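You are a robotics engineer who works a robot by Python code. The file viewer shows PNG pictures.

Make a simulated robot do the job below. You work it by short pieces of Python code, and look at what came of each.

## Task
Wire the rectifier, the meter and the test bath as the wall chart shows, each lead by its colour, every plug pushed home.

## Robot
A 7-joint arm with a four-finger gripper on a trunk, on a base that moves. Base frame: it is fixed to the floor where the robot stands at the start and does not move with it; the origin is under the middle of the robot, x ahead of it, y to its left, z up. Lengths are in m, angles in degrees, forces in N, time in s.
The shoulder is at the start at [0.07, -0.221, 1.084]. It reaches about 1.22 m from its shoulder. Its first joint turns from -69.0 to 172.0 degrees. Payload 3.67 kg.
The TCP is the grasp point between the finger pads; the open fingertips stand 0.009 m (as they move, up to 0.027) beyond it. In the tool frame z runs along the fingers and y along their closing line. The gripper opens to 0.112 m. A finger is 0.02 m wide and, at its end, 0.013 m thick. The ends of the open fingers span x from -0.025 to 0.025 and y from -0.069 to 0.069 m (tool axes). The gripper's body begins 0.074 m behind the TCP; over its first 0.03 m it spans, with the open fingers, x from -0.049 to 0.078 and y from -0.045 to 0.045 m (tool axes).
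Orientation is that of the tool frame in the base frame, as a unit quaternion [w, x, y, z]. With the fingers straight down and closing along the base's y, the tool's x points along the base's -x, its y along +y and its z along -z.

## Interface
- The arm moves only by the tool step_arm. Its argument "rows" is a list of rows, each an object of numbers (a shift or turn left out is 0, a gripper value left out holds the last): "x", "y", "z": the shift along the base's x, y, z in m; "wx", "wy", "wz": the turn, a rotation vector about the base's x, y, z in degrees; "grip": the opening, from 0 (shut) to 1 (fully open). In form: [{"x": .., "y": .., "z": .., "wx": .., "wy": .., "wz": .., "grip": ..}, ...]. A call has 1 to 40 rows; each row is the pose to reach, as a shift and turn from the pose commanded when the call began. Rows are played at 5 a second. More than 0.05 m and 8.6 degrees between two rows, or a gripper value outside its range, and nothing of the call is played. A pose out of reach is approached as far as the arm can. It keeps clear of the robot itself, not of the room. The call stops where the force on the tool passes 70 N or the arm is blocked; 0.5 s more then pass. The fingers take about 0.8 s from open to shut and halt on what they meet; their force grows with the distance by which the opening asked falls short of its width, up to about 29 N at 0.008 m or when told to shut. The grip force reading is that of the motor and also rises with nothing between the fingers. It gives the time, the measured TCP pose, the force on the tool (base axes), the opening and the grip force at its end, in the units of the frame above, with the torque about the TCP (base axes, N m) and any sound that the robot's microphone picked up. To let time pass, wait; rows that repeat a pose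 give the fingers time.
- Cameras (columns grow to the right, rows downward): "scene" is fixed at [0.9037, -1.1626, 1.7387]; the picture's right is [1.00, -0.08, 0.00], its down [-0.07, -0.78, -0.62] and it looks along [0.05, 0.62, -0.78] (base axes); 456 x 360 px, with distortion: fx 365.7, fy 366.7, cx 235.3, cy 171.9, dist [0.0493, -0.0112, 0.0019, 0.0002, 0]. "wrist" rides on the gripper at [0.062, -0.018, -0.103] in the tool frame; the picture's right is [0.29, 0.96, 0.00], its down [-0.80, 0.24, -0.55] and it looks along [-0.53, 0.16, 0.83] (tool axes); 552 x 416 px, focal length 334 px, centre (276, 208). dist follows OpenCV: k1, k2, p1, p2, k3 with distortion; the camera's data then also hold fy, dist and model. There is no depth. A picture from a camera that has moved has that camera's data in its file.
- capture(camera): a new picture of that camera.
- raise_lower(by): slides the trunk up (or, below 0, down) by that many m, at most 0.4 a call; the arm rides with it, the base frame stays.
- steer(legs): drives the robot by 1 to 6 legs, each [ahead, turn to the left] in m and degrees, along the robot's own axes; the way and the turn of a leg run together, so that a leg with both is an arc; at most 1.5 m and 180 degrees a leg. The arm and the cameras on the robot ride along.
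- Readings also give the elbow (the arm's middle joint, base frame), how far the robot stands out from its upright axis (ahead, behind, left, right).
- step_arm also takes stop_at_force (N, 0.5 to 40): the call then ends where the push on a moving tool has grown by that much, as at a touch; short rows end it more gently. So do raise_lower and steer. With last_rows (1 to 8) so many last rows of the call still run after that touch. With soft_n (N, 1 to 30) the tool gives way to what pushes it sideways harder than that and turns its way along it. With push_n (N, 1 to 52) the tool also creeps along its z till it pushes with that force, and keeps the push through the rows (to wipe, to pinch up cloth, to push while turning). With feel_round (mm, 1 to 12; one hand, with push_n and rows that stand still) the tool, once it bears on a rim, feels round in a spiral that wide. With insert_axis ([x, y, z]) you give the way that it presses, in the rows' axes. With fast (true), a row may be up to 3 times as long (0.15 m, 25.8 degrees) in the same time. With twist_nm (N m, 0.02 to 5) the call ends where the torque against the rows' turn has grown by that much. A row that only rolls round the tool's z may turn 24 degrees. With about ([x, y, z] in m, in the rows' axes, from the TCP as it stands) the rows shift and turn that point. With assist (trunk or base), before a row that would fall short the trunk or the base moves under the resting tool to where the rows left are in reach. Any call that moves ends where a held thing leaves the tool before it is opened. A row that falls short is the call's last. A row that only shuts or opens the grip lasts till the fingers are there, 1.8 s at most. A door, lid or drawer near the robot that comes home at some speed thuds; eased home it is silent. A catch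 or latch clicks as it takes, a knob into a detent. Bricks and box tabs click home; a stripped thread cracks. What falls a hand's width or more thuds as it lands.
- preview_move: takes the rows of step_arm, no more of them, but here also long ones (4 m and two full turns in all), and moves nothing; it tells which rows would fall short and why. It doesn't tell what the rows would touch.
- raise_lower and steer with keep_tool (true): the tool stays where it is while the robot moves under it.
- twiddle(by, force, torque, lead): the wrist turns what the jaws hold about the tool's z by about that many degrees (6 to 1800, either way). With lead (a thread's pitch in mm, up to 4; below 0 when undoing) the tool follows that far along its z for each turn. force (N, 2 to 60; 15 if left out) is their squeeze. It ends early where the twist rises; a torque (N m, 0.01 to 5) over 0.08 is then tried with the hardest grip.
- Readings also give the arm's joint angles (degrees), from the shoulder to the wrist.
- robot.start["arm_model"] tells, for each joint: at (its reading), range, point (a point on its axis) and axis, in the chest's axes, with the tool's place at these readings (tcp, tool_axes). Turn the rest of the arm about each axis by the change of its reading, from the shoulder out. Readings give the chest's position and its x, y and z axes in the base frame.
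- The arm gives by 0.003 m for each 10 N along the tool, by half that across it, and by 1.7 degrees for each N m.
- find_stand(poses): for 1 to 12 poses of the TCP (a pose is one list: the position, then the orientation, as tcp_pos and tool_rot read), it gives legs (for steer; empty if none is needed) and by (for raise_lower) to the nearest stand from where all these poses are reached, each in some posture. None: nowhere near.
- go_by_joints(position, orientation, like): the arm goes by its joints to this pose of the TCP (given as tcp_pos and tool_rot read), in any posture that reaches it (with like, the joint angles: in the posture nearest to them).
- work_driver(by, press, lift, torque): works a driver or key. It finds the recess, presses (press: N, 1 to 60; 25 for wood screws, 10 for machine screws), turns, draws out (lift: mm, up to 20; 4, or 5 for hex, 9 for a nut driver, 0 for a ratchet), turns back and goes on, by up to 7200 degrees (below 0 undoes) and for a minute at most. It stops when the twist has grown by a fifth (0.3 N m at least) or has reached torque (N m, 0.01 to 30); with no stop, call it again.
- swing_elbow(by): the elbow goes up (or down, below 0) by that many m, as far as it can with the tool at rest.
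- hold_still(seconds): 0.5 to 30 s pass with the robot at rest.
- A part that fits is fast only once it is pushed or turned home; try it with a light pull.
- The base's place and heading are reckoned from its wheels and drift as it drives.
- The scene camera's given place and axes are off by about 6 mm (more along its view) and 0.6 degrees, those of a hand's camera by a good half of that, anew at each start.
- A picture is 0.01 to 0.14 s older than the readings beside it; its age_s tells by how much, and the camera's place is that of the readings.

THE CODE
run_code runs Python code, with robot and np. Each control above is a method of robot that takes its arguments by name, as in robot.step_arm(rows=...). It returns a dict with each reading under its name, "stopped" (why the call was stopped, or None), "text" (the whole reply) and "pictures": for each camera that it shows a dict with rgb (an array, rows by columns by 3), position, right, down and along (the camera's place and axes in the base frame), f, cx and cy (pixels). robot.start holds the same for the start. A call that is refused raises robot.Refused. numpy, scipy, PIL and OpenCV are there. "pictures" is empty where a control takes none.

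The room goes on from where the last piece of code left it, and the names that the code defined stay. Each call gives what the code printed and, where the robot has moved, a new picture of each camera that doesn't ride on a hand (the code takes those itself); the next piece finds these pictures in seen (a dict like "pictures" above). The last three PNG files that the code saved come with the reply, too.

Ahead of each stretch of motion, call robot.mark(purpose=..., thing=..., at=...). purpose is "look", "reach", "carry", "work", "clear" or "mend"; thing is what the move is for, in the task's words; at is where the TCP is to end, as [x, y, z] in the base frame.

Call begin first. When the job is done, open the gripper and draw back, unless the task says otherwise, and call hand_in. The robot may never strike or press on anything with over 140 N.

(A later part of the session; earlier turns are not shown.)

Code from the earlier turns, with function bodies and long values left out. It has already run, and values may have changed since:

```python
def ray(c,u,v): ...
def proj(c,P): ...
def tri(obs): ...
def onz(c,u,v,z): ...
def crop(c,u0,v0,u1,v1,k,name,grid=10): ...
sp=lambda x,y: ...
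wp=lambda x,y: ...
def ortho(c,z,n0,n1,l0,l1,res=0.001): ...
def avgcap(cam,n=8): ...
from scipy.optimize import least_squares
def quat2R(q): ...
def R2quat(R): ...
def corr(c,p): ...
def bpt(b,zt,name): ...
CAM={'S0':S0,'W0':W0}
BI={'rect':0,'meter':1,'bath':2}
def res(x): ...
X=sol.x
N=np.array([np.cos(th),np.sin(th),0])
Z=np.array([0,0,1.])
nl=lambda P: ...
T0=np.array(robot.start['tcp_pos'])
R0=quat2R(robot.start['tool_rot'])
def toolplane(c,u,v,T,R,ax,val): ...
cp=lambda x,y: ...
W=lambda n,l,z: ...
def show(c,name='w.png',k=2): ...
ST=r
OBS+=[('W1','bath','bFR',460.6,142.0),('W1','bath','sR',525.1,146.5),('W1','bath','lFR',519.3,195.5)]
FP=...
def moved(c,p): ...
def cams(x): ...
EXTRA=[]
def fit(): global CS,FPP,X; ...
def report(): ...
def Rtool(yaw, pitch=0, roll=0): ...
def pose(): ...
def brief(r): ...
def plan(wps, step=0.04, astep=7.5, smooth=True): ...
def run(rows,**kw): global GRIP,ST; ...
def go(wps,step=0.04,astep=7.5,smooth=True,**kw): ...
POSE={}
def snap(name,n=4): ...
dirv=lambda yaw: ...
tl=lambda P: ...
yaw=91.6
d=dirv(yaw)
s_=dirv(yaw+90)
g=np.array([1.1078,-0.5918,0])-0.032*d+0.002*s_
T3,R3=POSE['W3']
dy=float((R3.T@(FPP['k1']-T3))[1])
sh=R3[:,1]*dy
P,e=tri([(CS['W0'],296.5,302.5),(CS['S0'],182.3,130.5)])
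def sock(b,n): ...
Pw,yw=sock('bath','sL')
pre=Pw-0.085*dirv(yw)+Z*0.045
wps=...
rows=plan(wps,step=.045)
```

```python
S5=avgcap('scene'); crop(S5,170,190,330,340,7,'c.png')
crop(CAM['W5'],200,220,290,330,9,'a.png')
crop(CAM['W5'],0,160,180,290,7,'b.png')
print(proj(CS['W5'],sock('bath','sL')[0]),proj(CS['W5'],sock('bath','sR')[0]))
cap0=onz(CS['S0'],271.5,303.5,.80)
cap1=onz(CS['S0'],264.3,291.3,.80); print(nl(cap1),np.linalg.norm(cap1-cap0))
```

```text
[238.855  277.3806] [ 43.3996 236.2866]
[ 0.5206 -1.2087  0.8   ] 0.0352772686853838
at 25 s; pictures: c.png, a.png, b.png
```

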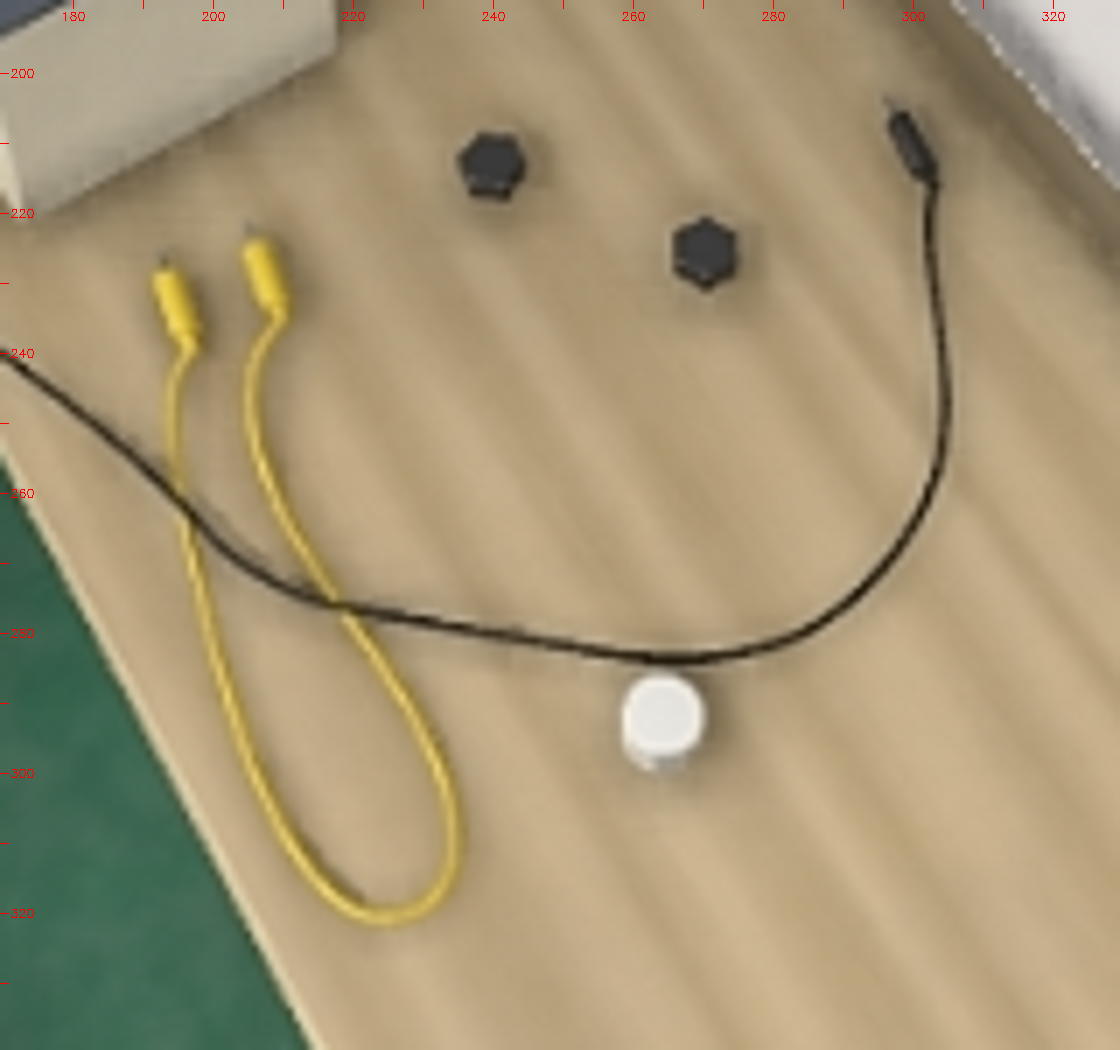

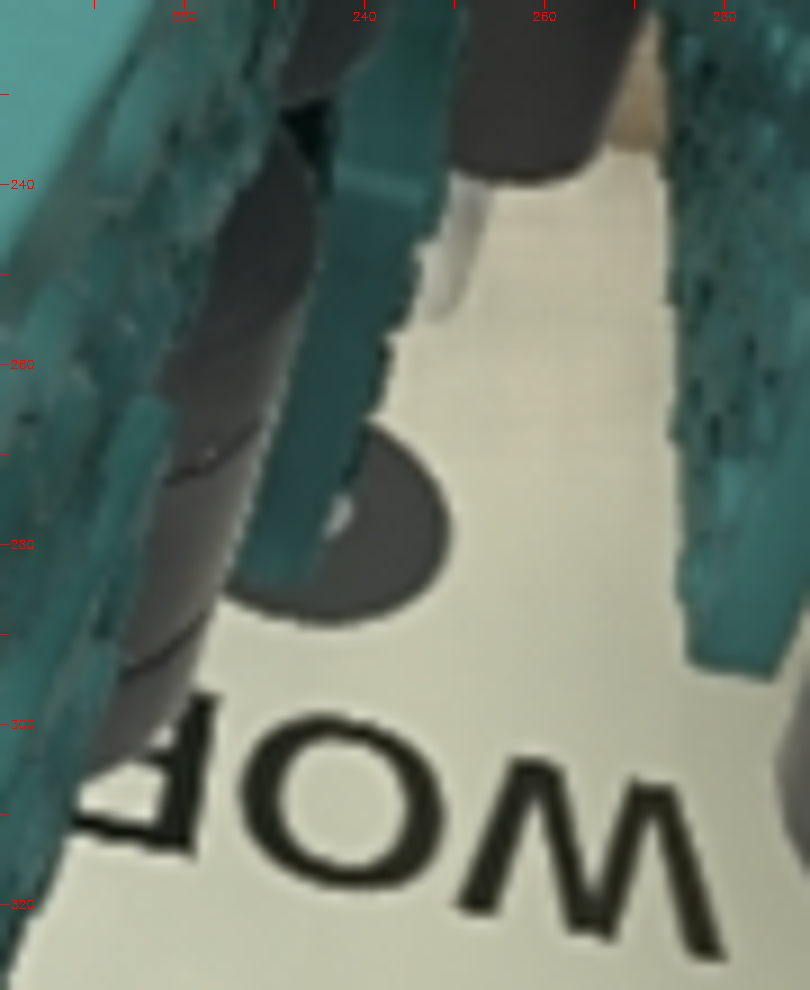

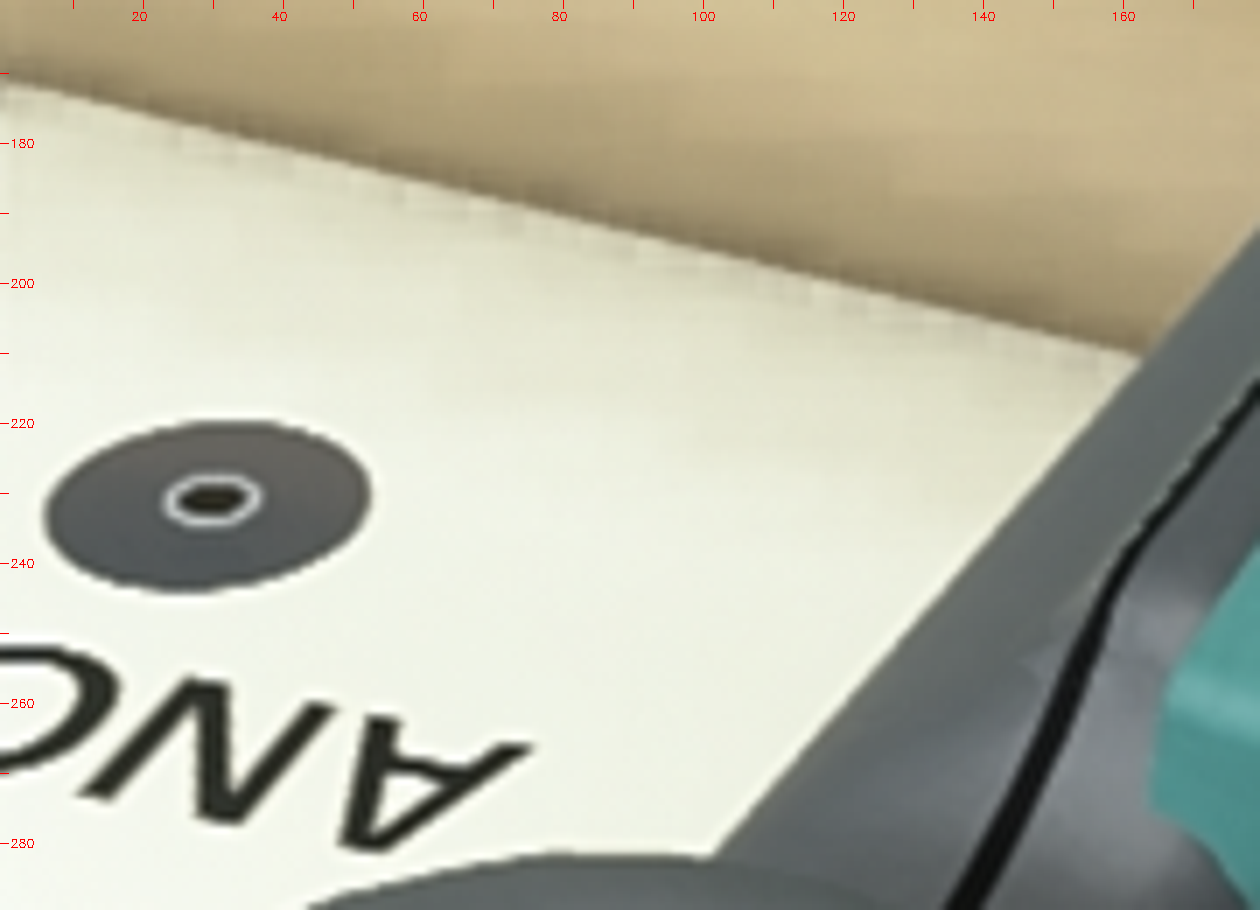

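```python
OBS+=[('W5','bath','sR',29.8,230.9),('W5','bath','sL',233.6,276.3)]
LINES=[('W5','bath','bFL','bFR',1,171.0),('W5','bath','bFL','bFR',162,210.3),('W5','bath','bFL','bFR',270,236.2),('W5','rect','bFL','bFR',465,301.3),('W5','rect','bFL','bFR',550,323),
('W1','bath','bFL','bFR',480,137.8),('W1','bath','bFL','bFR',545,126.6),('W0','meter','bFL','bFR',340.9,256.2),('W0','meter','bFL','bFR',371.6,252.8)]
YZERO=[('W5',247.8,254.5)]
# pad corners: view, x sign/index, y side, u, v
PADS=[('W2',.025,-1,249.6,94.8),('W2',.025,1,336,121),('W2',.005,1,318,164.8),('W2',-.005,1,309,186.7),('W2',-.025,1,295,222.5),
('W0',.025,-1,118,71),('W0',.005,-1,117.5,130.5),('W0',-.005,-1,114.5,158.5),('W0',-.025,-1,113.5,203.5),('W0',.025,1,447,168.5),('W0',.005,1,419.5,213),('W0',-.005,1,405.5,233.5),('W0',-.025,1,384.5,268.5)]
POSE['W0']=(T0,R0)
DV={}
def fit(quiet=False):
    global X,CS,FPP,COV
    names=list(FP); used=sorted({o[0] for o in OBS+LINES}|{o[0] for k in FP for o in FP[k]}); used=[k for k in used if k[0]=='W']
    nf=40+3*len(names)
    def cams2(x):
        cs={}
        for k in used+['S0']:
            c=corr(CAM[k],x[:6] if k[0]=='S' else x[6:12]+x[nf+6*used.index(k):nf+6*used.index(k)+6])
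            if k[0]=='S' or k=='W0': c=moved(c,x[37:40])
            cs[k]=c
        return cs
    x0=np.r_[X[:40],np.ravel([tri([(CS[c],u,v) for c,u,v in FP[k]])[0] for k in names]),np.ravel([DV.get(k,np.zeros(6)) for k in used]),.0175,.0255,.0575,.008]
    def res(x):
        cs=cams2(x); B=lambda b,n:bpt(x[13+8*BI[b]:21+8*BI[b]],x[12],n)
        r=[(proj(cs[c],B(b,n))-[u,v])/((.35 if c[0]=='W' else .7) if n[0]=='s' else (1.3 if c[0]=='W' else .7)) for c,b,n,u,v in OBS]
        e=[]
        for i,k in enumerate(names):
            P=x[40+3*i:43+3*i]
            r+=[(proj(cs[c],P)-[u,v])/.6 for c,u,v in FP[k]]
            if k[0] in 'ykr' and k[1] in '12': e.append((P[2]-x[12]-.006)/.0004)
        for c,b,n1,n2,u,v in LINES:
            o,d=ray(cs[c],u,v); nn=np.cross(B(b,n1)-o,B(b,n2)-o); e.append(d@nn/np.linalg.norm(nn)*334/.7)
        for c,u,v in YZERO:
            e.append(toolplane(corr(CAM[c],x[6:12]),u,v,*POSE[c],2,.022)[1]/.0004)
        for c,px,sy,u,v in PADS:
            T,R=POSE[c]; yy,zz=x[-4:-2] if c=='W2' else x[-2:]
            r.append((proj(corr(CAM[c],x[6:12]),T+R@[px,sy*yy,zz])-[u,v])/2.)
        e+=[(x[-3]-.026)/.0007,(x[-1]-.0085)/.0007]
        dv=x[nf:-4].reshape(-1,6)/np.r_[[.0005]*3,[np.radians(.1)]*3]
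        return np.r_[np.ravel(r),e,[f(x) for f in EXTRA],x[:3]/[.004,.004,.008],x[3:6]/np.radians(.45),x[6:9]/.0025,x[9:12]/np.radians(.3),x[37:39]/.01,x[39]/.02,dv.ravel()]
    sol=least_squares(res,x0,loss='soft_l1',f_scale=2,x_scale='jac',max_nfev=15); X=sol.x; CS.update(cams2(X))
    for i,k in enumerate(used): DV[k]=X[nf+6*i:nf+6*i+6]
    FPP={k:X[40+3*i:43+3*i] for i,k in enumerate(names)}
    COV=np.linalg.inv(sol.jac.T@sol.jac); sd=np.sqrt(np.diag(COV))
    print('scene',X[:3],np.degrees(X[3:6]),'wrist',X[6:9],np.degrees(X[9:12]),'zt %.4f+-%.4f'%(X[12],sd[12]),'drift',X[37:39],np.degrees(X[39]),'pads',X[-4:],'rms',np.std(sol.fun),'max',np.abs(sol.fun).max(),np.abs(sol.fun).argmax()//2)
    return sol
import time; t0=time.time(); sol=fit(); print(time.time()-t0); report()
print({k:(v[:3].round(4),np.degrees(v[3:]).round(2)) for k,v in DV.items()})
for c,b,n,u,v in OBS:
    if n[0]=='s': print(c,b,n,proj(CS[c],sock(b,n)[0])-[u,v])
print(toolplane(CS['W5'],247.8,254.8,*POSE['W5'],2,.022))
print(ST['text'])
```

```text
scene [-0.0008  0.0008 -0.009 ] [-0.7876 -0.0789 -0.3701] wrist [0.0002 0.0015 0.0037] [0.2602 0.2619 0.0467] zt 0.7840+-0.0006 drift [ 0.0022 -0.0057] 0.17781033972910992 pads [0.0176 0.0255 0.0588 0.0094] rms 0.6918162608805056 max 3.6380114924266636 85
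2.257277727127075
rect [ 0.5822 -0.2568  0.4969  0.1984  0.1688  0.1364  0.0503  0.0443] 28.46875249991543
    ('tFL', [0.3996, -0.3939, 0.9205]) ('tFR', [0.4047, -0.5923, 0.9205]) ('tBL', [0.5684, -0.3896, 0.9205]) ('tBR', [0.5735, -0.588, 0.9205]) ('sL', [0.4009, -0.4428, 0.8283]) ('sR', [0.4035, -0.5434, 0.8283])
meter [ 0.8406 -0.2848  0.4836  0.168   0.1496  0.1219  0.043   0.0455] 27.710965236787185
    ('tFL', [0.6186, -0.5514, 0.9059]) ('tFR', [0.6207, -0.7194, 0.9059]) ('tBL', [0.7682, -0.5495, 0.9059]) ('tBR', [0.7703, -0.7175, 0.9059]) ('sL', [0.6191, -0.5924, 0.8296]) ('sR', [0.6202, -0.6783, 0.8296])
bath [ 0.7078 -0.5073  0.527   0.2325  0.1574  0.145   0.0555  0.0452] 30.195556134734858
    ('tFL', [0.3938, -0.6573, 0.929]) ('tFR', [0.4068, -0.8894, 0.929]) ('tBL', [0.551, -0.6485, 0.929]) ('tBR', [0.5639, -0.8807, 0.929]) ('sL', [0.3972, -0.718, 0.8293]) ('sR', [0.4034, -0.8287, 0.8293])
y1 [ 0.83   -0.6516  0.7901] [ 0.4437 -0.9574  0.7901]
y2 [ 0.867  -0.6405  0.79  ] [ 0.4817 -0.9643  0.79  ]
k1 [ 1.1065 -0.605   0.7901] [ 0.7113 -1.0414  0.7901]
k2 [ 1.1474 -0.6023  0.79  ] [ 0.7489 -1.0575  0.79  ]
knob2 [ 1.0506 -0.6514  0.8051] [ 0.6403 -1.0574  0.8051]
white [ 1.0244 -0.8715  0.7993] [ 0.5171 -1.2416  0.7993]
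knob1 [ 0.9658 -0.6037  0.802 ] [ 0.5865 -0.9764  0.802 ]
k1tip [ 1.1055 -0.5782  0.79  ] [ 0.7225 -1.017   0.79  ]
{'W0': (array([ 0.,  0., -0.]), array([-0.04,  0.03,  0.02])), 'W1': (array([-0.    , -0.0001,  0.0001]), array([ 0.08, -0.06,  0.05])), 'W2': (array([0.0004, 0.    , 0.0001]), array([ 0.01,  0.08, -0.01])), 'W3': (array([-0.0005,  0.0001, -0.0003]), array([-0.03, -0.05, -0.01])), 'W5': (array([-0.0001, -0.0002,  0.0002]), array([ 0.01, -0.01, -0.03]))}
W0 bath sR [0.0753 0.3348]
W0 bath sL [ 0.1913 -0.0205]
W0 rect sR [-0.0704  0.0724]
W0 rect sL [-0.0668  0.0726]
W0 meter sL [0.0573 0.0222]
S0 meter sL [0.4499 0.4947]
S0 meter sR [ 0.2928 -0.1935]
S0 bath sR [ 0.2904 -0.0907]
S0 bath sL [-0.012  -0.4328]
W1 bath sR [-0.0306  0.1904]
W5 bath sR [0.0018 0.2097]
W5 bath sL [ 0.     -0.3647]
[-0.0463  0.0014  0.022 ]
time_s: 24.8
tcp_pos: [0.609, -0.5025, 0.8722]
tool_rot: [0.001, -0.266, 0.964, 0.001]
force: [-0.4, -0.6, -0.4]
moment: [-0.01, -0.03, 0.04]
gripper_width: 0.0121
finger_force: 29.0
joint angles: [152.4, 7.0, 25.8, 142.8, -51.6, -22.4, 41.2]
elbow: [0.5165, -0.6866, 1.529]
joints allow a turn about the tool's z of: [170.0, -240.0]
trunk travel left (down, up): [-0.532, 0.308]
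robot x, y, heading: [0.1709, -0.4281, 1.9]
stands out: [0.496, 0.28, 0.3, 0.355]
chest position: [0.1687, -0.4312, 1.0847]
chest axes: [[0.9994, 0.0355, -0.0001], [-0.0355, 0.9994, 0.0002], [0.0001, -0.0002, 1.0]]
at 25 s; pictures: none, as the robot has not moved
```

```python
TIP=np.array([-.0463,.0012,.022])
Pw,yw=sock('bath','sL'); Rg=Rtool(yw,2)
def tcp_for(P,R): return P-R@TIP
def tipnow():
    T,R=pose(); return T+R@TIP
def rel(P,yw):
    e=tipnow()-P; return np.array([e@dirv(yw),e@dirv(yw+90),e[2]])
go([(tcp_for(Pw-0.02*dirv(yw),Rg),Rg,None),(tcp_for(Pw-0.004*dirv(yw),Rg),Rg,None)],step=.015)
print(rel(Pw,yw))
c=snap('W6'); crop(c,200,200,300,300,9,'a.png'); show(c)
print(proj(CS['W6'],Pw),proj(CS['W6'],sock('bath','sR')[0]))
```

```text
{'stopped': None, 'time_s': 26.3, 'tcp_pos': [0.6358, -0.4857, 0.8496], 'tool_rot': [0.016, -0.259, 0.966, 0.002], 'force': [1.3, 0.1, -0.2], 'moment': [0.01, 0.01, 0.01], 'gripper_width': 0.0121, 'finger_force': 29.1, 'joint angles': [149.5, 2.9, 24.8, 139.7, -53.5, -18.3, 44.0], 'elbow': [0.5387, -0.6497, 1.517]} nl [ 0.346  -0.7214  0.8496]
["joints allow a turn about the tool's z of: [170.0, -240.0]"]
[-0.0044  0.0004 -0.0002]
[245.1401 260.2649] [ -4.1477 205.1557]
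at 26 s; pictures: scene, a.png, w.png
```

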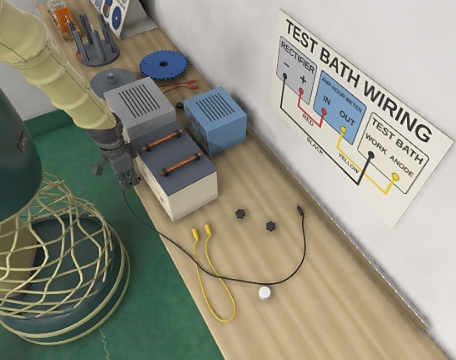

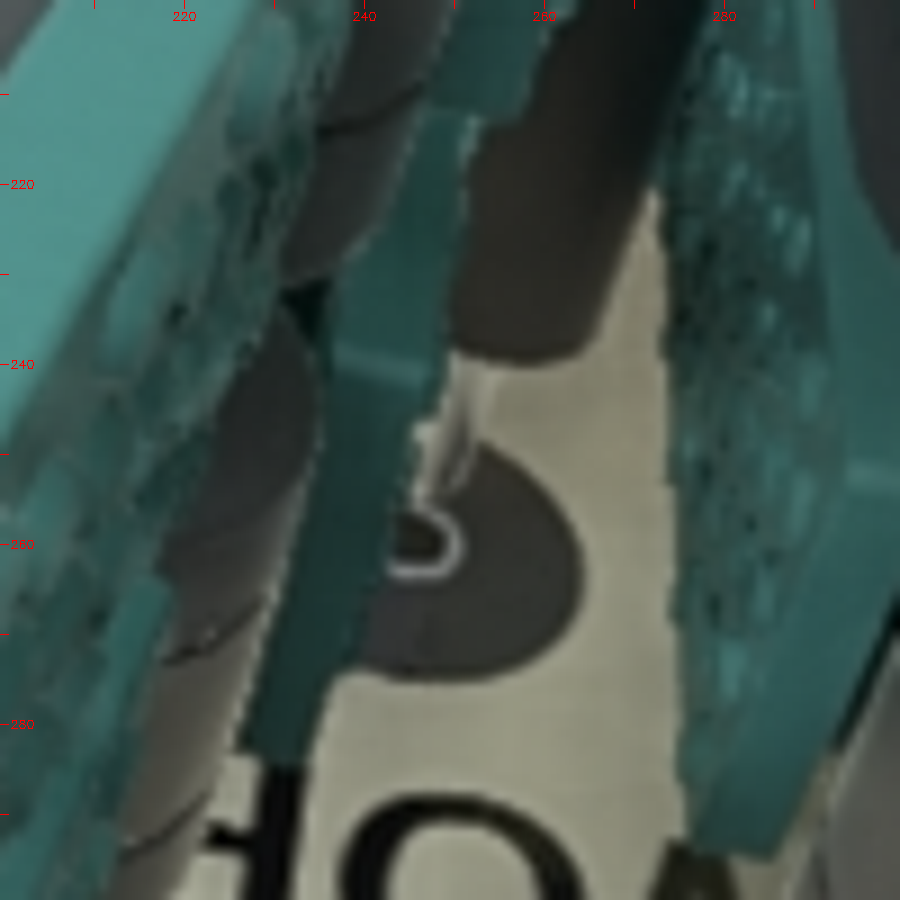

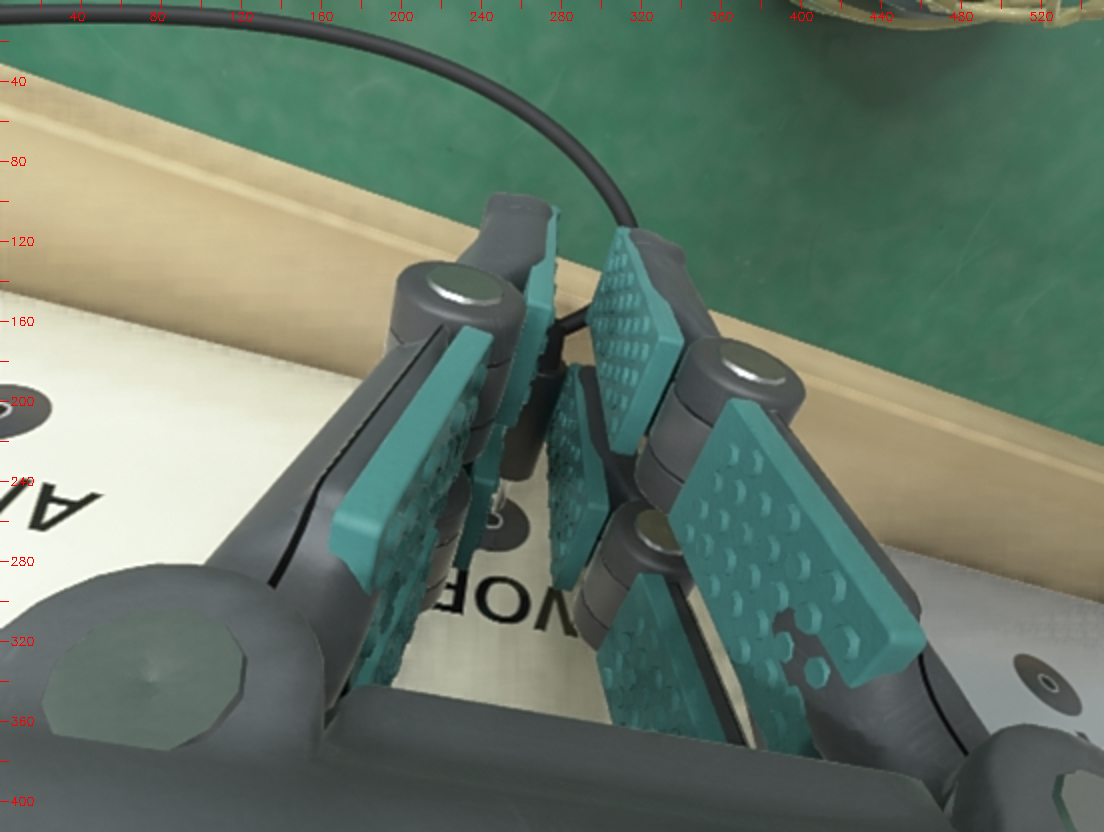

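```python
OBS+=[('W6','bath','sL',245.2,259.7),('W6','rect','sR',523.3,341.5)]
LINES+=[('W6','bath','bFL','bFR',1,146),('W6','bath','bFL','bFR',178,189),('W6','rect','bFL','bFR',445,272.5),('W6','rect','bFL','bFR',550,301)]
def line(d,dist,step): 
    n=int(np.ceil(dist/step)); return [dict(x=float(d[0]*dist*k/n),y=float(d[1]*dist*k/n),z=float(d[2]*dist*k/n)) for k in range(1,n+1)]
robot.mark(purpose='work',thing='black plug into the test bath WORK socket',at=tcp_for(Pw+0.014*dirv(yw),Rg).tolist())
run(line(dirv(yw),0.022,0.002),stop_at_force=10)
print(rel(Pw,yw))
c=snap('W7'); crop(c,200,200,300,300,9,'a.png')
```

```text
{'stopped': "stopped in row 8: the force on the tool changed by as much as was asked; the commanded pose now lies on the row's line, as far along as the tool got", 'time_s': 28.4, 'tcp_pos': [0.6441, -0.4793, 0.8515], 'tool_rot': [0.018, -0.258, 0.966, 0.002], 'force': [-0.8, -0.5, 3.3], 'moment': [0.04, -0.08, 0.0], 'gripper_width': 0.0121, 'finger_force': 28.3, 'joint angles': [149.0, 3.1, 25.2, 138.5, -52.8, -19.2, 43.4], 'elbow': [0.5441, -0.6524, 1.5114]} nl [ 0.3563 -0.7195  0.8515]
["joints allow a turn about the tool's z of: [160.0, -240.0]", "stopped in row 8: the force on the tool changed by as much as was asked; the commanded pose now lies on the row's line, as far along as the tool got"]
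[0.0061 0.0016 0.0019]
at 28 s; pictures: scene, a.png
```

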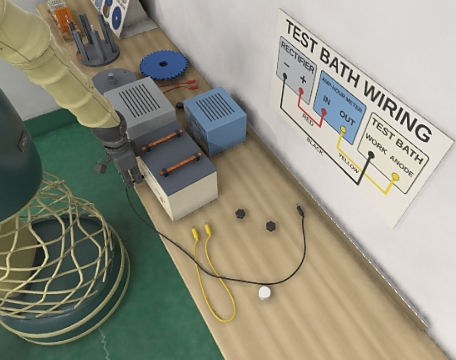

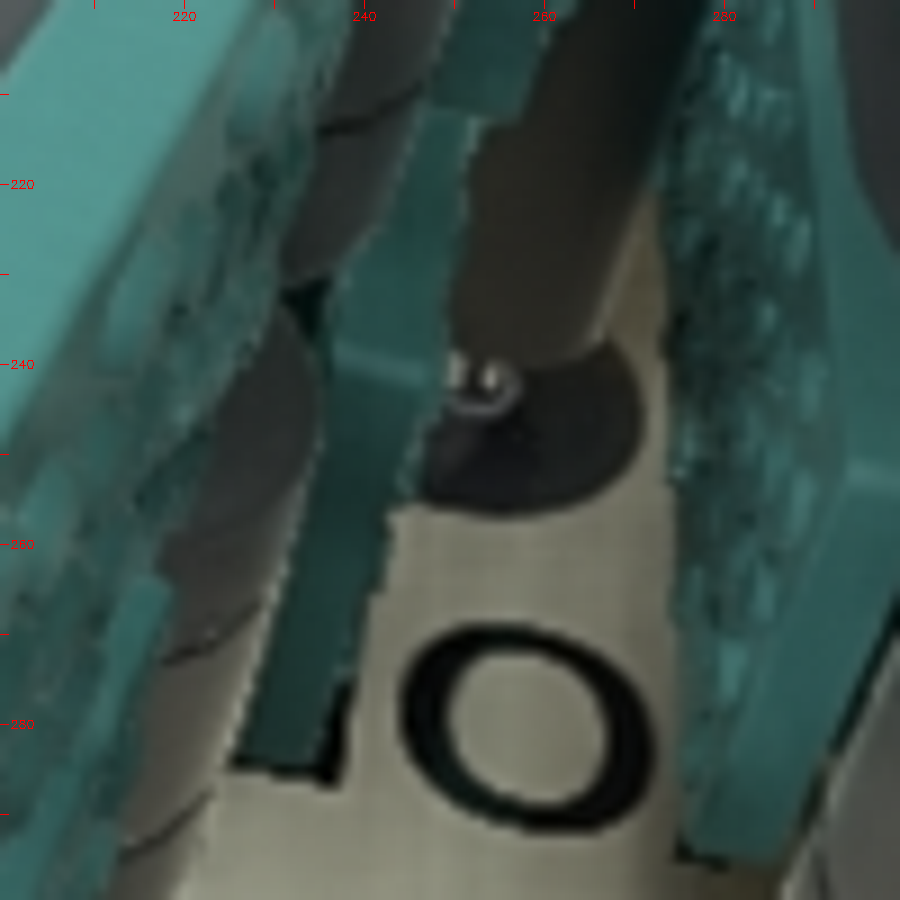

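```python
run([dict(x=0.0)]*8,push_n=20,insert_axis=dirv(yw).tolist(),soft_n=2)
print(rel(Pw,yw))
c=snap('W8'); crop(c,200,200,300,300,9,'a.png'); show(c)
```

```text
{'stopped': None, 'time_s': 30.4, 'tcp_pos': [0.6518, -0.4761, 0.8533], 'tool_rot': [0.001, -0.257, 0.966, -0.005], 'force': [-9.9, -4.6, 6.1], 'moment': [-0.02, 0.08, 0.0], 'gripper_width': 0.0121, 'finger_force': 28.7, 'joint angles': [147.5, 4.6, 26.8, 136.4, -50.8, -23.6, 41.6], 'elbow': [0.5538, -0.6653, 1.5066]} nl [ 0.3646 -0.7201  0.8533]
['mean force: [-10.43, -6.53, 3.54]', "joints allow a turn about the tool's z of: [150.0, -230.0]", 'heard: snap']
[0.0136 0.0003 0.002 ]
at 30 s; pictures: scene, a.png, w.png
```

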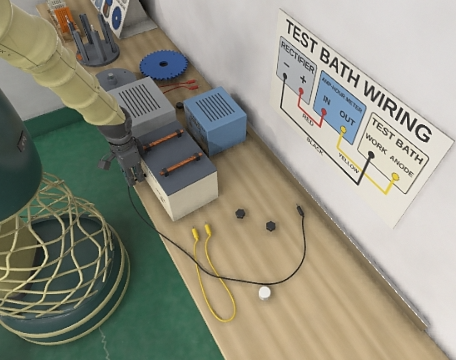

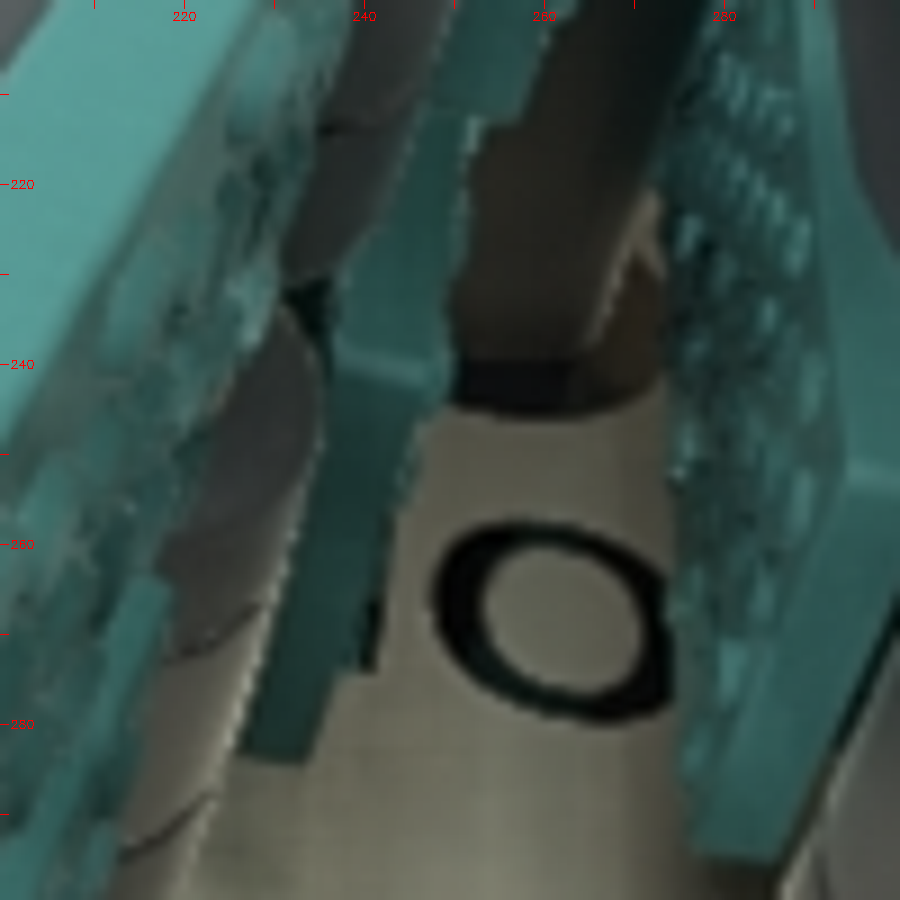

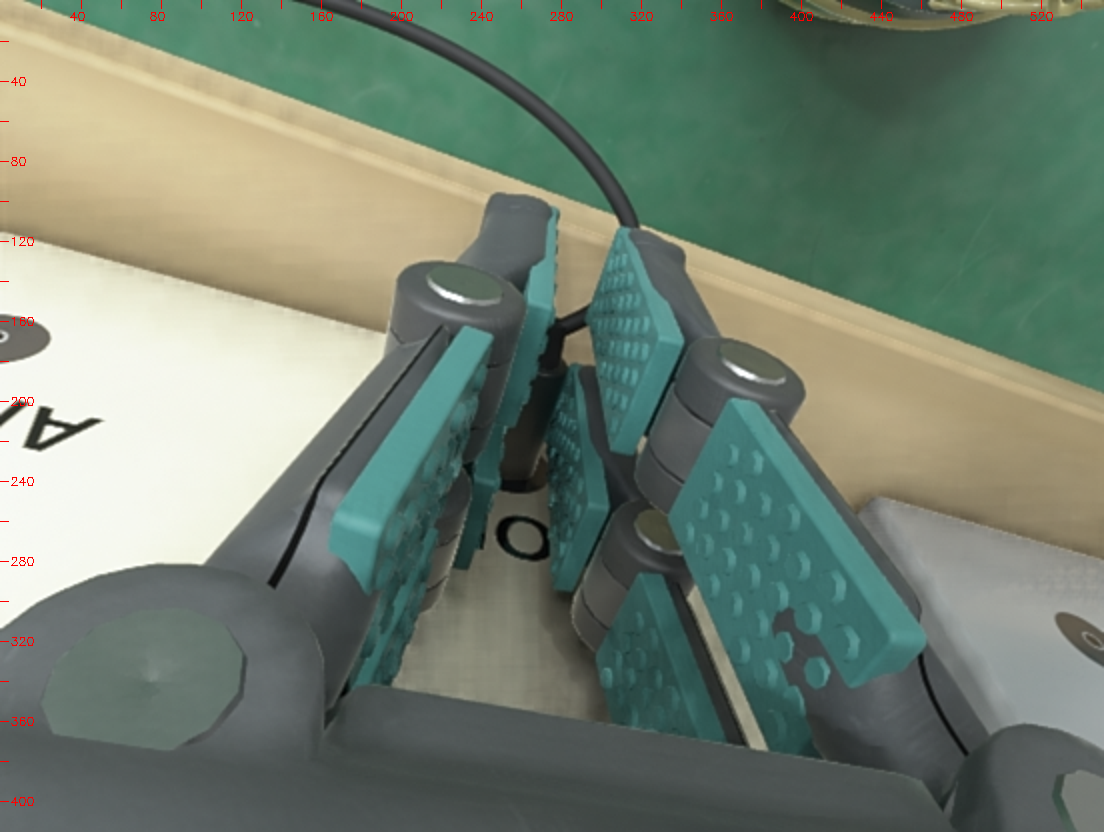

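```python
OBS+=[('W8','bath','sR',-1.5,168.3),('W8','rect','sR',543.6,319.6)]
d=dirv(yw)
rows=line(-d,0.0026,0.0007); rows+=rows[-1:]*2
run(rows); print(rel(Pw,yw), np.dot(ST['force'],d))
```

```text
{'stopped': None, 'time_s': 31.7, 'tcp_pos': [0.6517, -0.4762, 0.8531], 'tool_rot': [0.004, -0.257, 0.966, -0.002], 'force': [-3.1, -2.0, 3.0], 'moment': [-0.03, 0.02, -0.05], 'gripper_width': 0.0121, 'finger_force': 28.8, 'joint angles': [147.7, 4.4, 26.7, 136.5, -50.9, -23.1, 41.7], 'elbow': [0.5523, -0.6611, 1.5072]} nl [ 0.3645 -0.7202  0.8531]
['mean force: [-3.9, -2.25, 2.97]', "joints allow a turn about the tool's z of: [150.0, -230.0]"]
[0.0136 0.0004 0.0021] -3.685278646015418
at 32 s; pictures: scene
```

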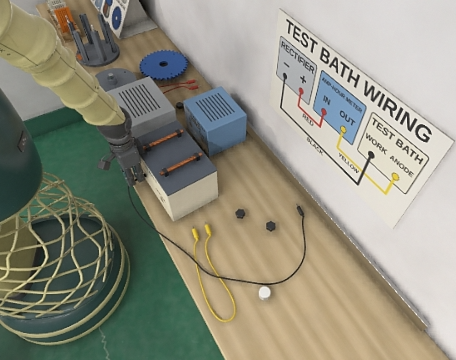

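```python
rows=line(-d,0.003,0.001); rows+=rows[-1:]*2
run(rows); print(rel(Pw,yw), np.dot(ST['force'],d))
fit(); report()
S9=avgcap('scene'); crop(S9,285,195,315,230,24,'c.png',grid=5)
```

```text
{'stopped': None, 'time_s': 32.8, 'tcp_pos': [0.6515, -0.4764, 0.8529], 'tool_rot': [0.007, -0.258, 0.966, -0.001], 'force': [2.2, 2.3, 1.9], 'moment': [0.08, -0.08, 0.05], 'gripper_width': 0.0121, 'finger_force': 28.7, 'joint angles': [147.9, 4.2, 26.4, 136.8, -51.2, -22.4, 41.9], 'elbow': [0.5526, -0.6614, 1.5073]} nl [ 0.3642 -0.7203  0.8529]
['mean force: [1.09, 1.95, 2.5]', "joints allow a turn about the tool's z of: [150.0, -230.0]"]
[0.0135 0.0004 0.0022] 3.058282087324227
scene [-0.0007  0.001  -0.0098] [-0.7973 -0.0975 -0.3564] wrist [0.0003 0.0016 0.0033] [0.3039 0.2258 0.0811] zt 0.7840+-0.0006 drift [ 0.0025 -0.0051] 0.17368818468883201 pads [0.0177 0.0255 0.059  0.0093] rms 0.7276293634356447 max 4.205061065948136 119
rect [ 0.5822 -0.2569  0.4959  0.1982  0.1688  0.137   0.0502  0.0454] 28.41298985118753
    ('tFL', [0.3997, -0.3941, 0.921]) ('tFR', [0.4046, -0.5922, 0.921]) ('tBL', [0.5685, -0.3899, 0.921]) ('tBR', [0.5734, -0.5881, 0.921]) ('sL', [0.4009, -0.443, 0.8294]) ('sR', [0.4034, -0.5434, 0.8294])
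meter [ 0.8407 -0.2846  0.4833  0.168   0.1496  0.122   0.043   0.0456] 27.689319552573902
    ('tFL', [0.6188, -0.5513, 0.906]) ('tFR', [0.6208, -0.7193, 0.906]) ('tBL', [0.7684, -0.5495, 0.906]) ('tBR', [0.7704, -0.7175, 0.906]) ('sL', [0.6193, -0.5923, 0.8296]) ('sR', [0.6203, -0.6782, 0.8296])
bath [ 0.7079 -0.507   0.5281  0.2327  0.1571  0.1451  0.0554  0.0451] 30.260155515604804
    ('tFL', [0.394, -0.657, 0.9291]) ('tFR', [0.4072, -0.8893, 0.9291]) ('tBL', [0.5508, -0.648, 0.9291]) ('tBR', [0.564, -0.8803, 0.9291]) ('sL', [0.3974, -0.7178, 0.829]) ('sR', [0.4037, -0.8285, 0.829])
y1 [ 0.83   -0.6515  0.79  ] [ 0.4437 -0.9573  0.79  ]
y2 [ 0.8671 -0.6405  0.79  ] [ 0.4819 -0.9643  0.79  ]
k1 [ 1.1066 -0.605   0.7901] [ 0.7113 -1.0415  0.7901]
k2 [ 1.1476 -0.6024  0.79  ] [ 0.749  -1.0577  0.79  ]
knob2 [ 1.0505 -0.6516  0.8053] [ 0.6402 -1.0575  0.8053]
white [ 1.0244 -0.8717  0.7994] [ 0.517  -1.2417  0.7994]
knob1 [ 0.9658 -0.6038  0.8023] [ 0.5864 -0.9765  0.8023]
k1tip [ 1.1055 -0.5782  0.79  ] [ 0.7226 -1.0171  0.79  ]
at 33 s; pictures: scene, c.png
```

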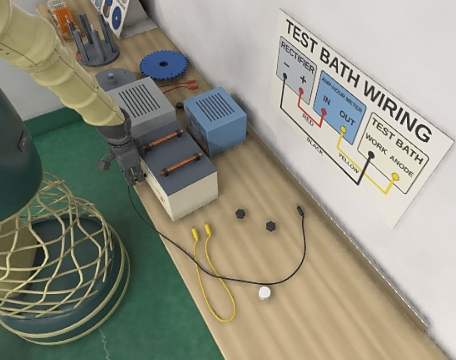

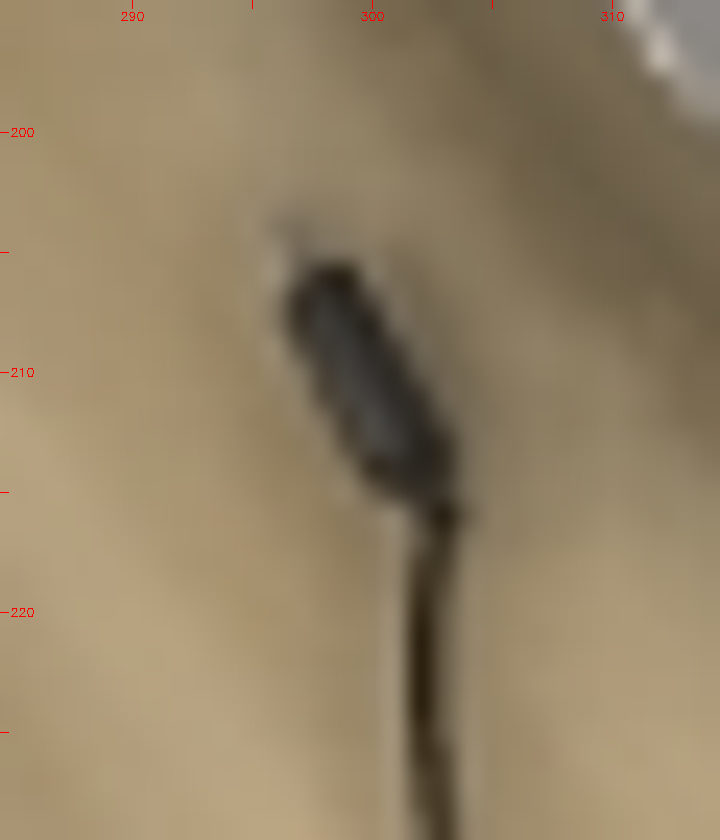

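```python
a=onz(CS['S0'],297.8,206.3,.79); b=onz(CS['S0'],301.7,214.2,.79); yaw=np.degrees(np.arctan2(*(a-b)[[1,0]])); print(a,b,yaw,nl(a))
g=(a+b)/2-0.018*dirv(yaw); g[2]=0.865
T,R=pose()
robot.mark(purpose='clear',thing='black plug in WORK',at=(T-0.03*d+Z*.12).tolist())
run([dict(x=float(d[0]*.001),y=float(d[1]*.001),z=0.0007,grip=0.3),dict(x=float(d[0]*.001),y=float(d[1]*.001),z=0.0007,grip=0.3)])
robot.mark(purpose='reach',thing='second plug of the black lead',at=[float(g[0]),float(g[1]),0.812])
wps=[(T-0.02*d+Z*.03,None,None),(W(.34,-.78,1.02),Rtool(45),None),(W(.55,-.97,1.02),Rtool(80),None),(g+Z*.05-.01*N,Rtool(yaw),None),(g,None,None)]
rows=plan(wps,step=.045); print(len(rows),robot.preview_move(rows=rows)['text'])
go(wps,step=.045)
c=snap('W9'); show(c); crop(c,220,90,330,220,8,'a.png')
```

```text
[ 1.146  -0.5844  0.79  ] [ 1.1527 -0.6129  0.79  ] 103.19480316407463 [ 0.7558 -1.0409  0.79  ]
{'stopped': None, 'time_s': 33.7, 'tcp_pos': [0.652, -0.4764, 0.8528], 'tool_rot': [0.003, -0.258, 0.966, 0.001], 'force': [0.1, 0.3, -0.3], 'moment': [0.03, 0.01, 0.02], 'gripper_width': 0.0339, 'finger_force': 0.1, 'joint angles': [147.7, 4.9, 26.7, 136.7, -50.9, -23.2, 41.3], 'elbow': [0.5541, -0.6668, 1.5048]} nl [ 0.3647 -0.7205  0.8528]
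["joints allow a turn about the tool's z of: [150.0, -230.0]"]
20 every row is in reach
{'stopped': None, 'time_s': 38.2, 'tcp_pos': [1.1516, -0.6167, 0.8649], 'tool_rot': [-0.003, 0.783, -0.622, 0.004], 'force': [0.0, -0.3, -0.5], 'moment': [-0.01, -0.04, -0.01], 'gripper_width': 0.0339, 'finger_force': 0.2, 'joint angles': [110.2, 20.6, 43.8, 59.6, -52.1, -69.1, -77.1], 'elbow': [0.7281, -0.7919, 1.2296]} nl [ 0.7461 -1.0723  0.8649]
["joints allow a turn about the tool's z of: [290.0, -100.0]"]
at 38 s; pictures: scene, w.png, a.png
```

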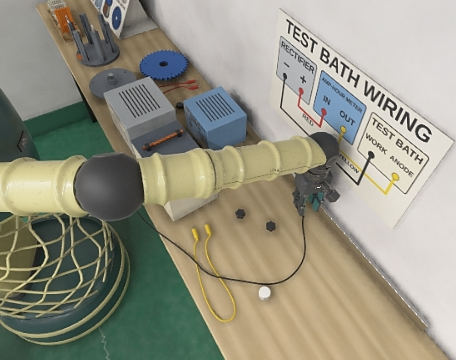

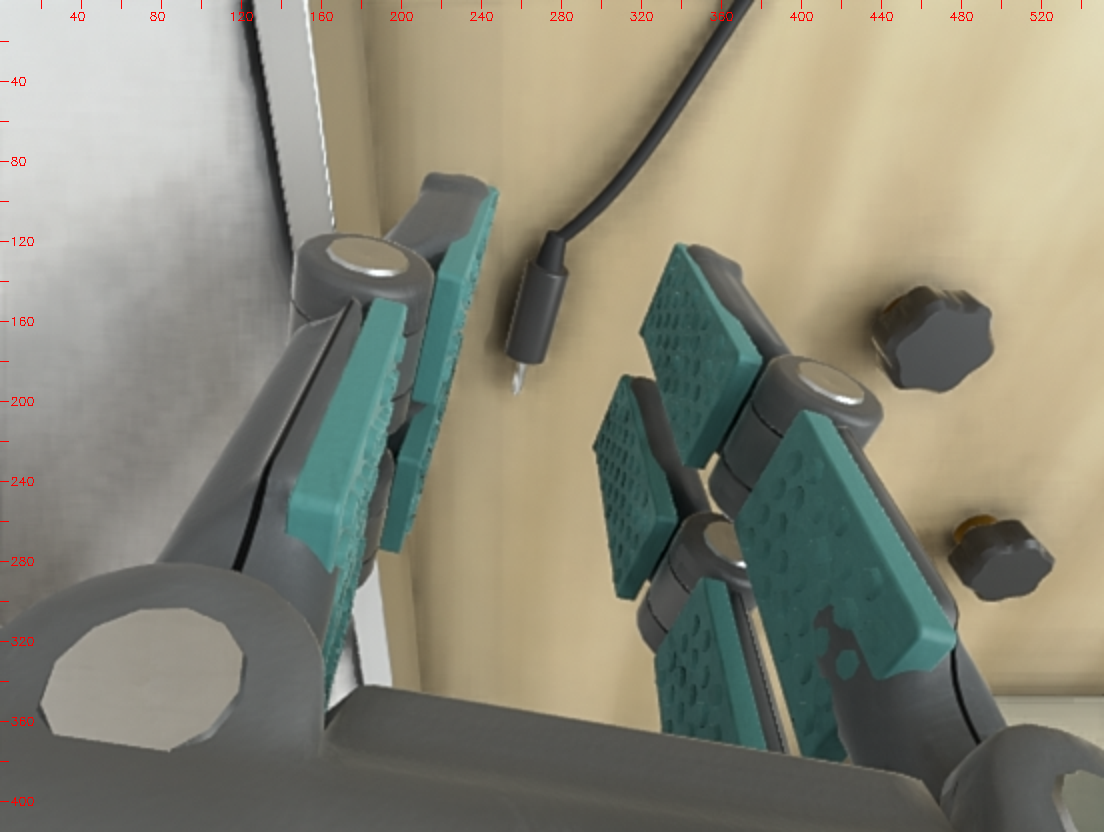

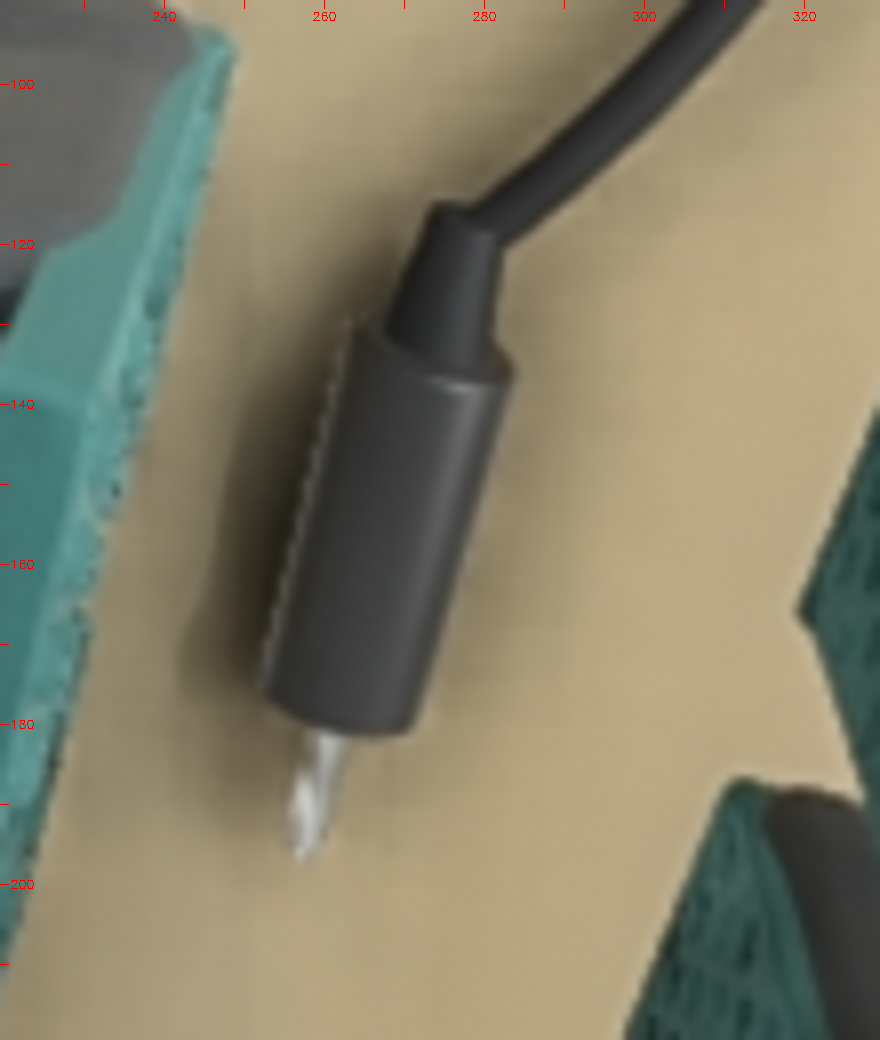

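```python
def grasp_target(view,tip,joint,ahead=0.0463):
    a=onz(CS[view],*tip,.79); b=onz(CS[view],*joint,.79); yaw=np.degrees(np.arctan2(*(a-b)[[1,0]]))
    g=a-ahead*dirv(yaw)-0.0012*dirv(yaw+90); g[2]=0.8115
    print('len',np.linalg.norm(a-b),'yaw',yaw,'g',g,nl(g)); return g,yaw
g,yaw=grasp_target('W9',(257.3,196.3),(278,118))
go([(g+Z*.012,Rtool(yaw),None),(g,None,None)],step=.012,stop_at_force=5)
run([dict(grip=0.0)])
c=snap('W10'); show(c); crop(c,200,200,300,300,9,'a.png')
```

```text
len 0.05018454080298892 yaw 105.56320473366158 g [ 1.1537 -0.6166  0.8115] [ 0.748  -1.0732  0.8115]
{'stopped': None, 'time_s': 41.1, 'tcp_pos': [1.1547, -0.6153, 0.8099], 'tool_rot': [0.0, 0.796, -0.605, -0.003], 'force': [0.2, 0.0, -0.5], 'moment': [0.0, 0.02, 0.01], 'gripper_width': 0.0339, 'finger_force': 0.1, 'joint angles': [106.0, 20.1, 44.3, 57.8, -53.0, -67.3, -79.8], 'elbow': [0.7377, -0.7868, 1.1961]} nl [ 0.7495 -1.0725  0.8099]
["joints allow a turn about the tool's z of: [290.0, -90.0]"]
{'stopped': None, 'time_s': 41.7, 'tcp_pos': [1.1552, -0.6153, 0.8104], 'tool_rot': [0.0, 0.796, -0.605, -0.004], 'force': [0.1, -0.4, 1.4], 'moment': [-0.03, 0.02, 0.0], 'gripper_width': 0.0125, 'finger_force': 29.0, 'joint angles': [106.0, 20.0, 44.4, 57.6, -52.9, -67.4, -79.9], 'elbow': [0.7346, -0.7865, 1.1982]} nl [ 0.75   -1.0727  0.8104]
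['mean force: [-0.05, 0.21, 0.35]', "joints allow a turn about the tool's z of: [290.0, -90.0]"]
at 42 s; pictures: scene, w.png, a.png
```

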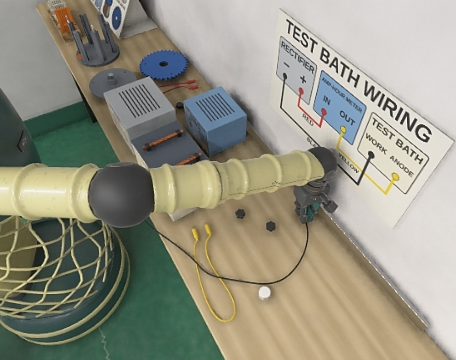

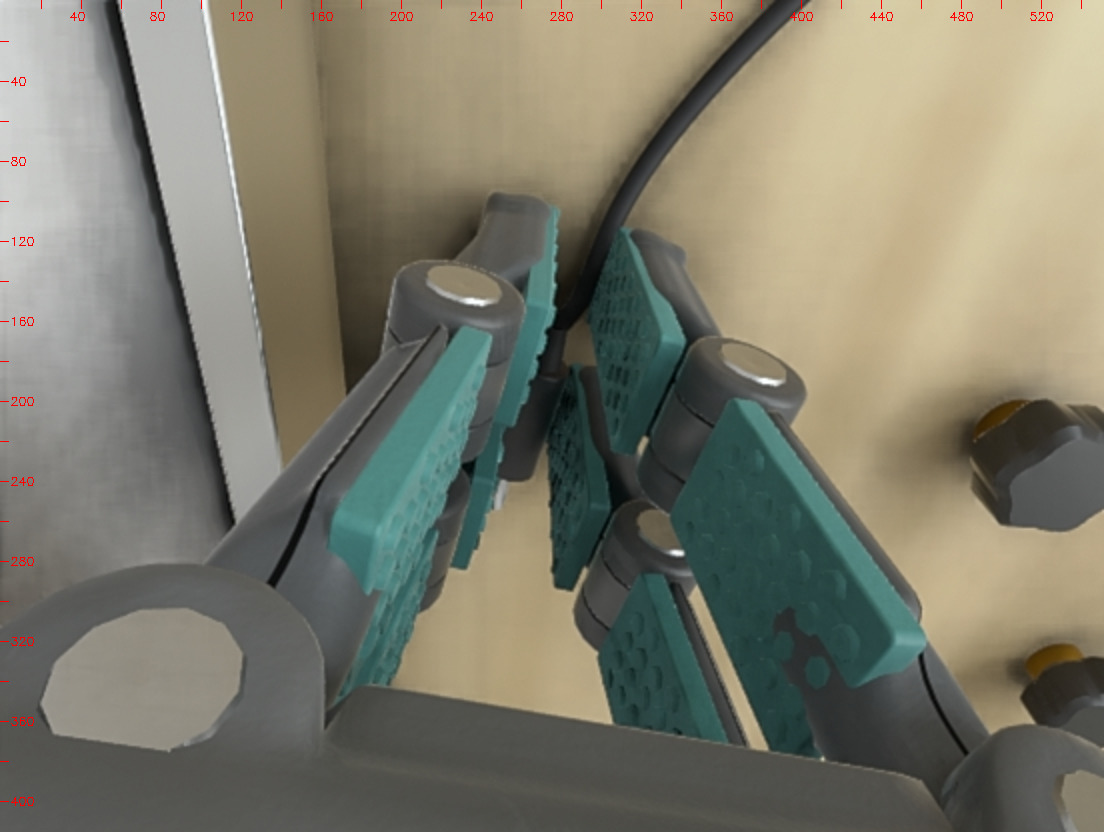

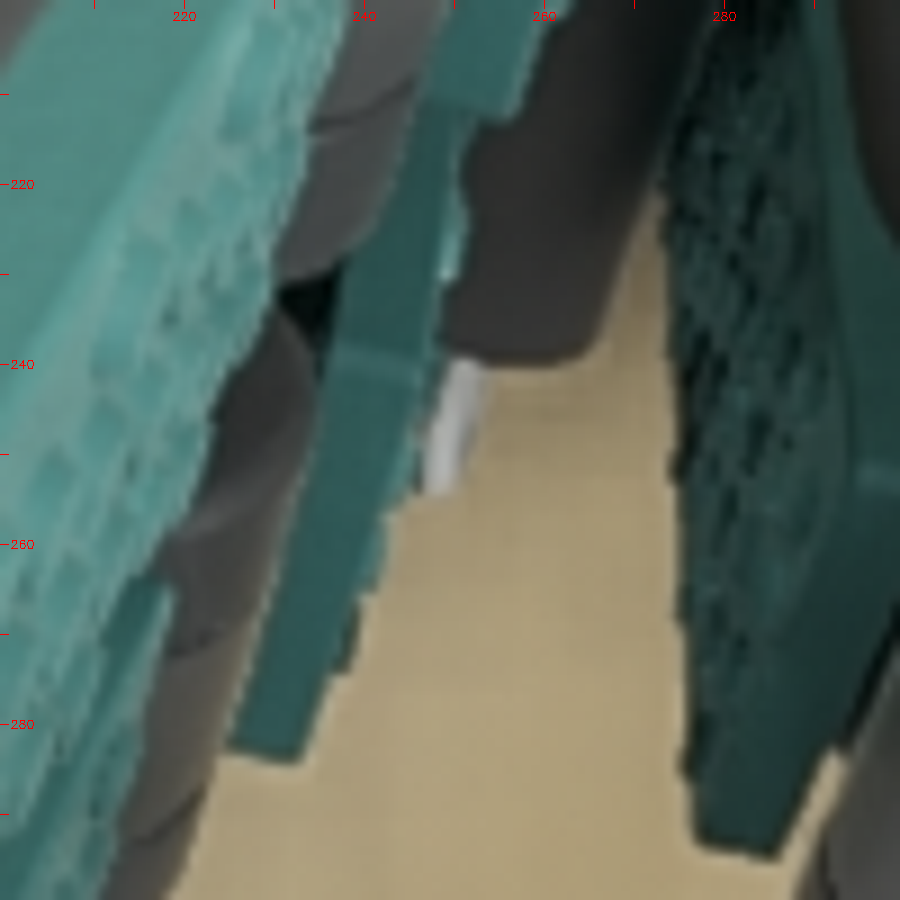

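```python
TIP=np.array([-.0463,.0008,.0224])
Pm,ym=sock('rect','sL'); Rg=Rtool(ym,1); d=dirv(ym)
pre=tcp_for(Pm-0.02*d,Rg)+Z*.004
wps=[(W(.74,-1.08,.90),None,None),(W(.68,-1.08,1.25),Rtool(100),None),(W(.32,-.98,1.28),Rtool(75),None),(W(.29,-.62,1.12),Rtool(40),None),(W(.30,-.45,.92),Rg,None),(pre,None,None)]
rows=plan(wps,step=.046); print(len(rows),robot.preview_move(rows=rows)['text'])
```

```text
36 every row is in reach
at 42 s; pictures: scene
```

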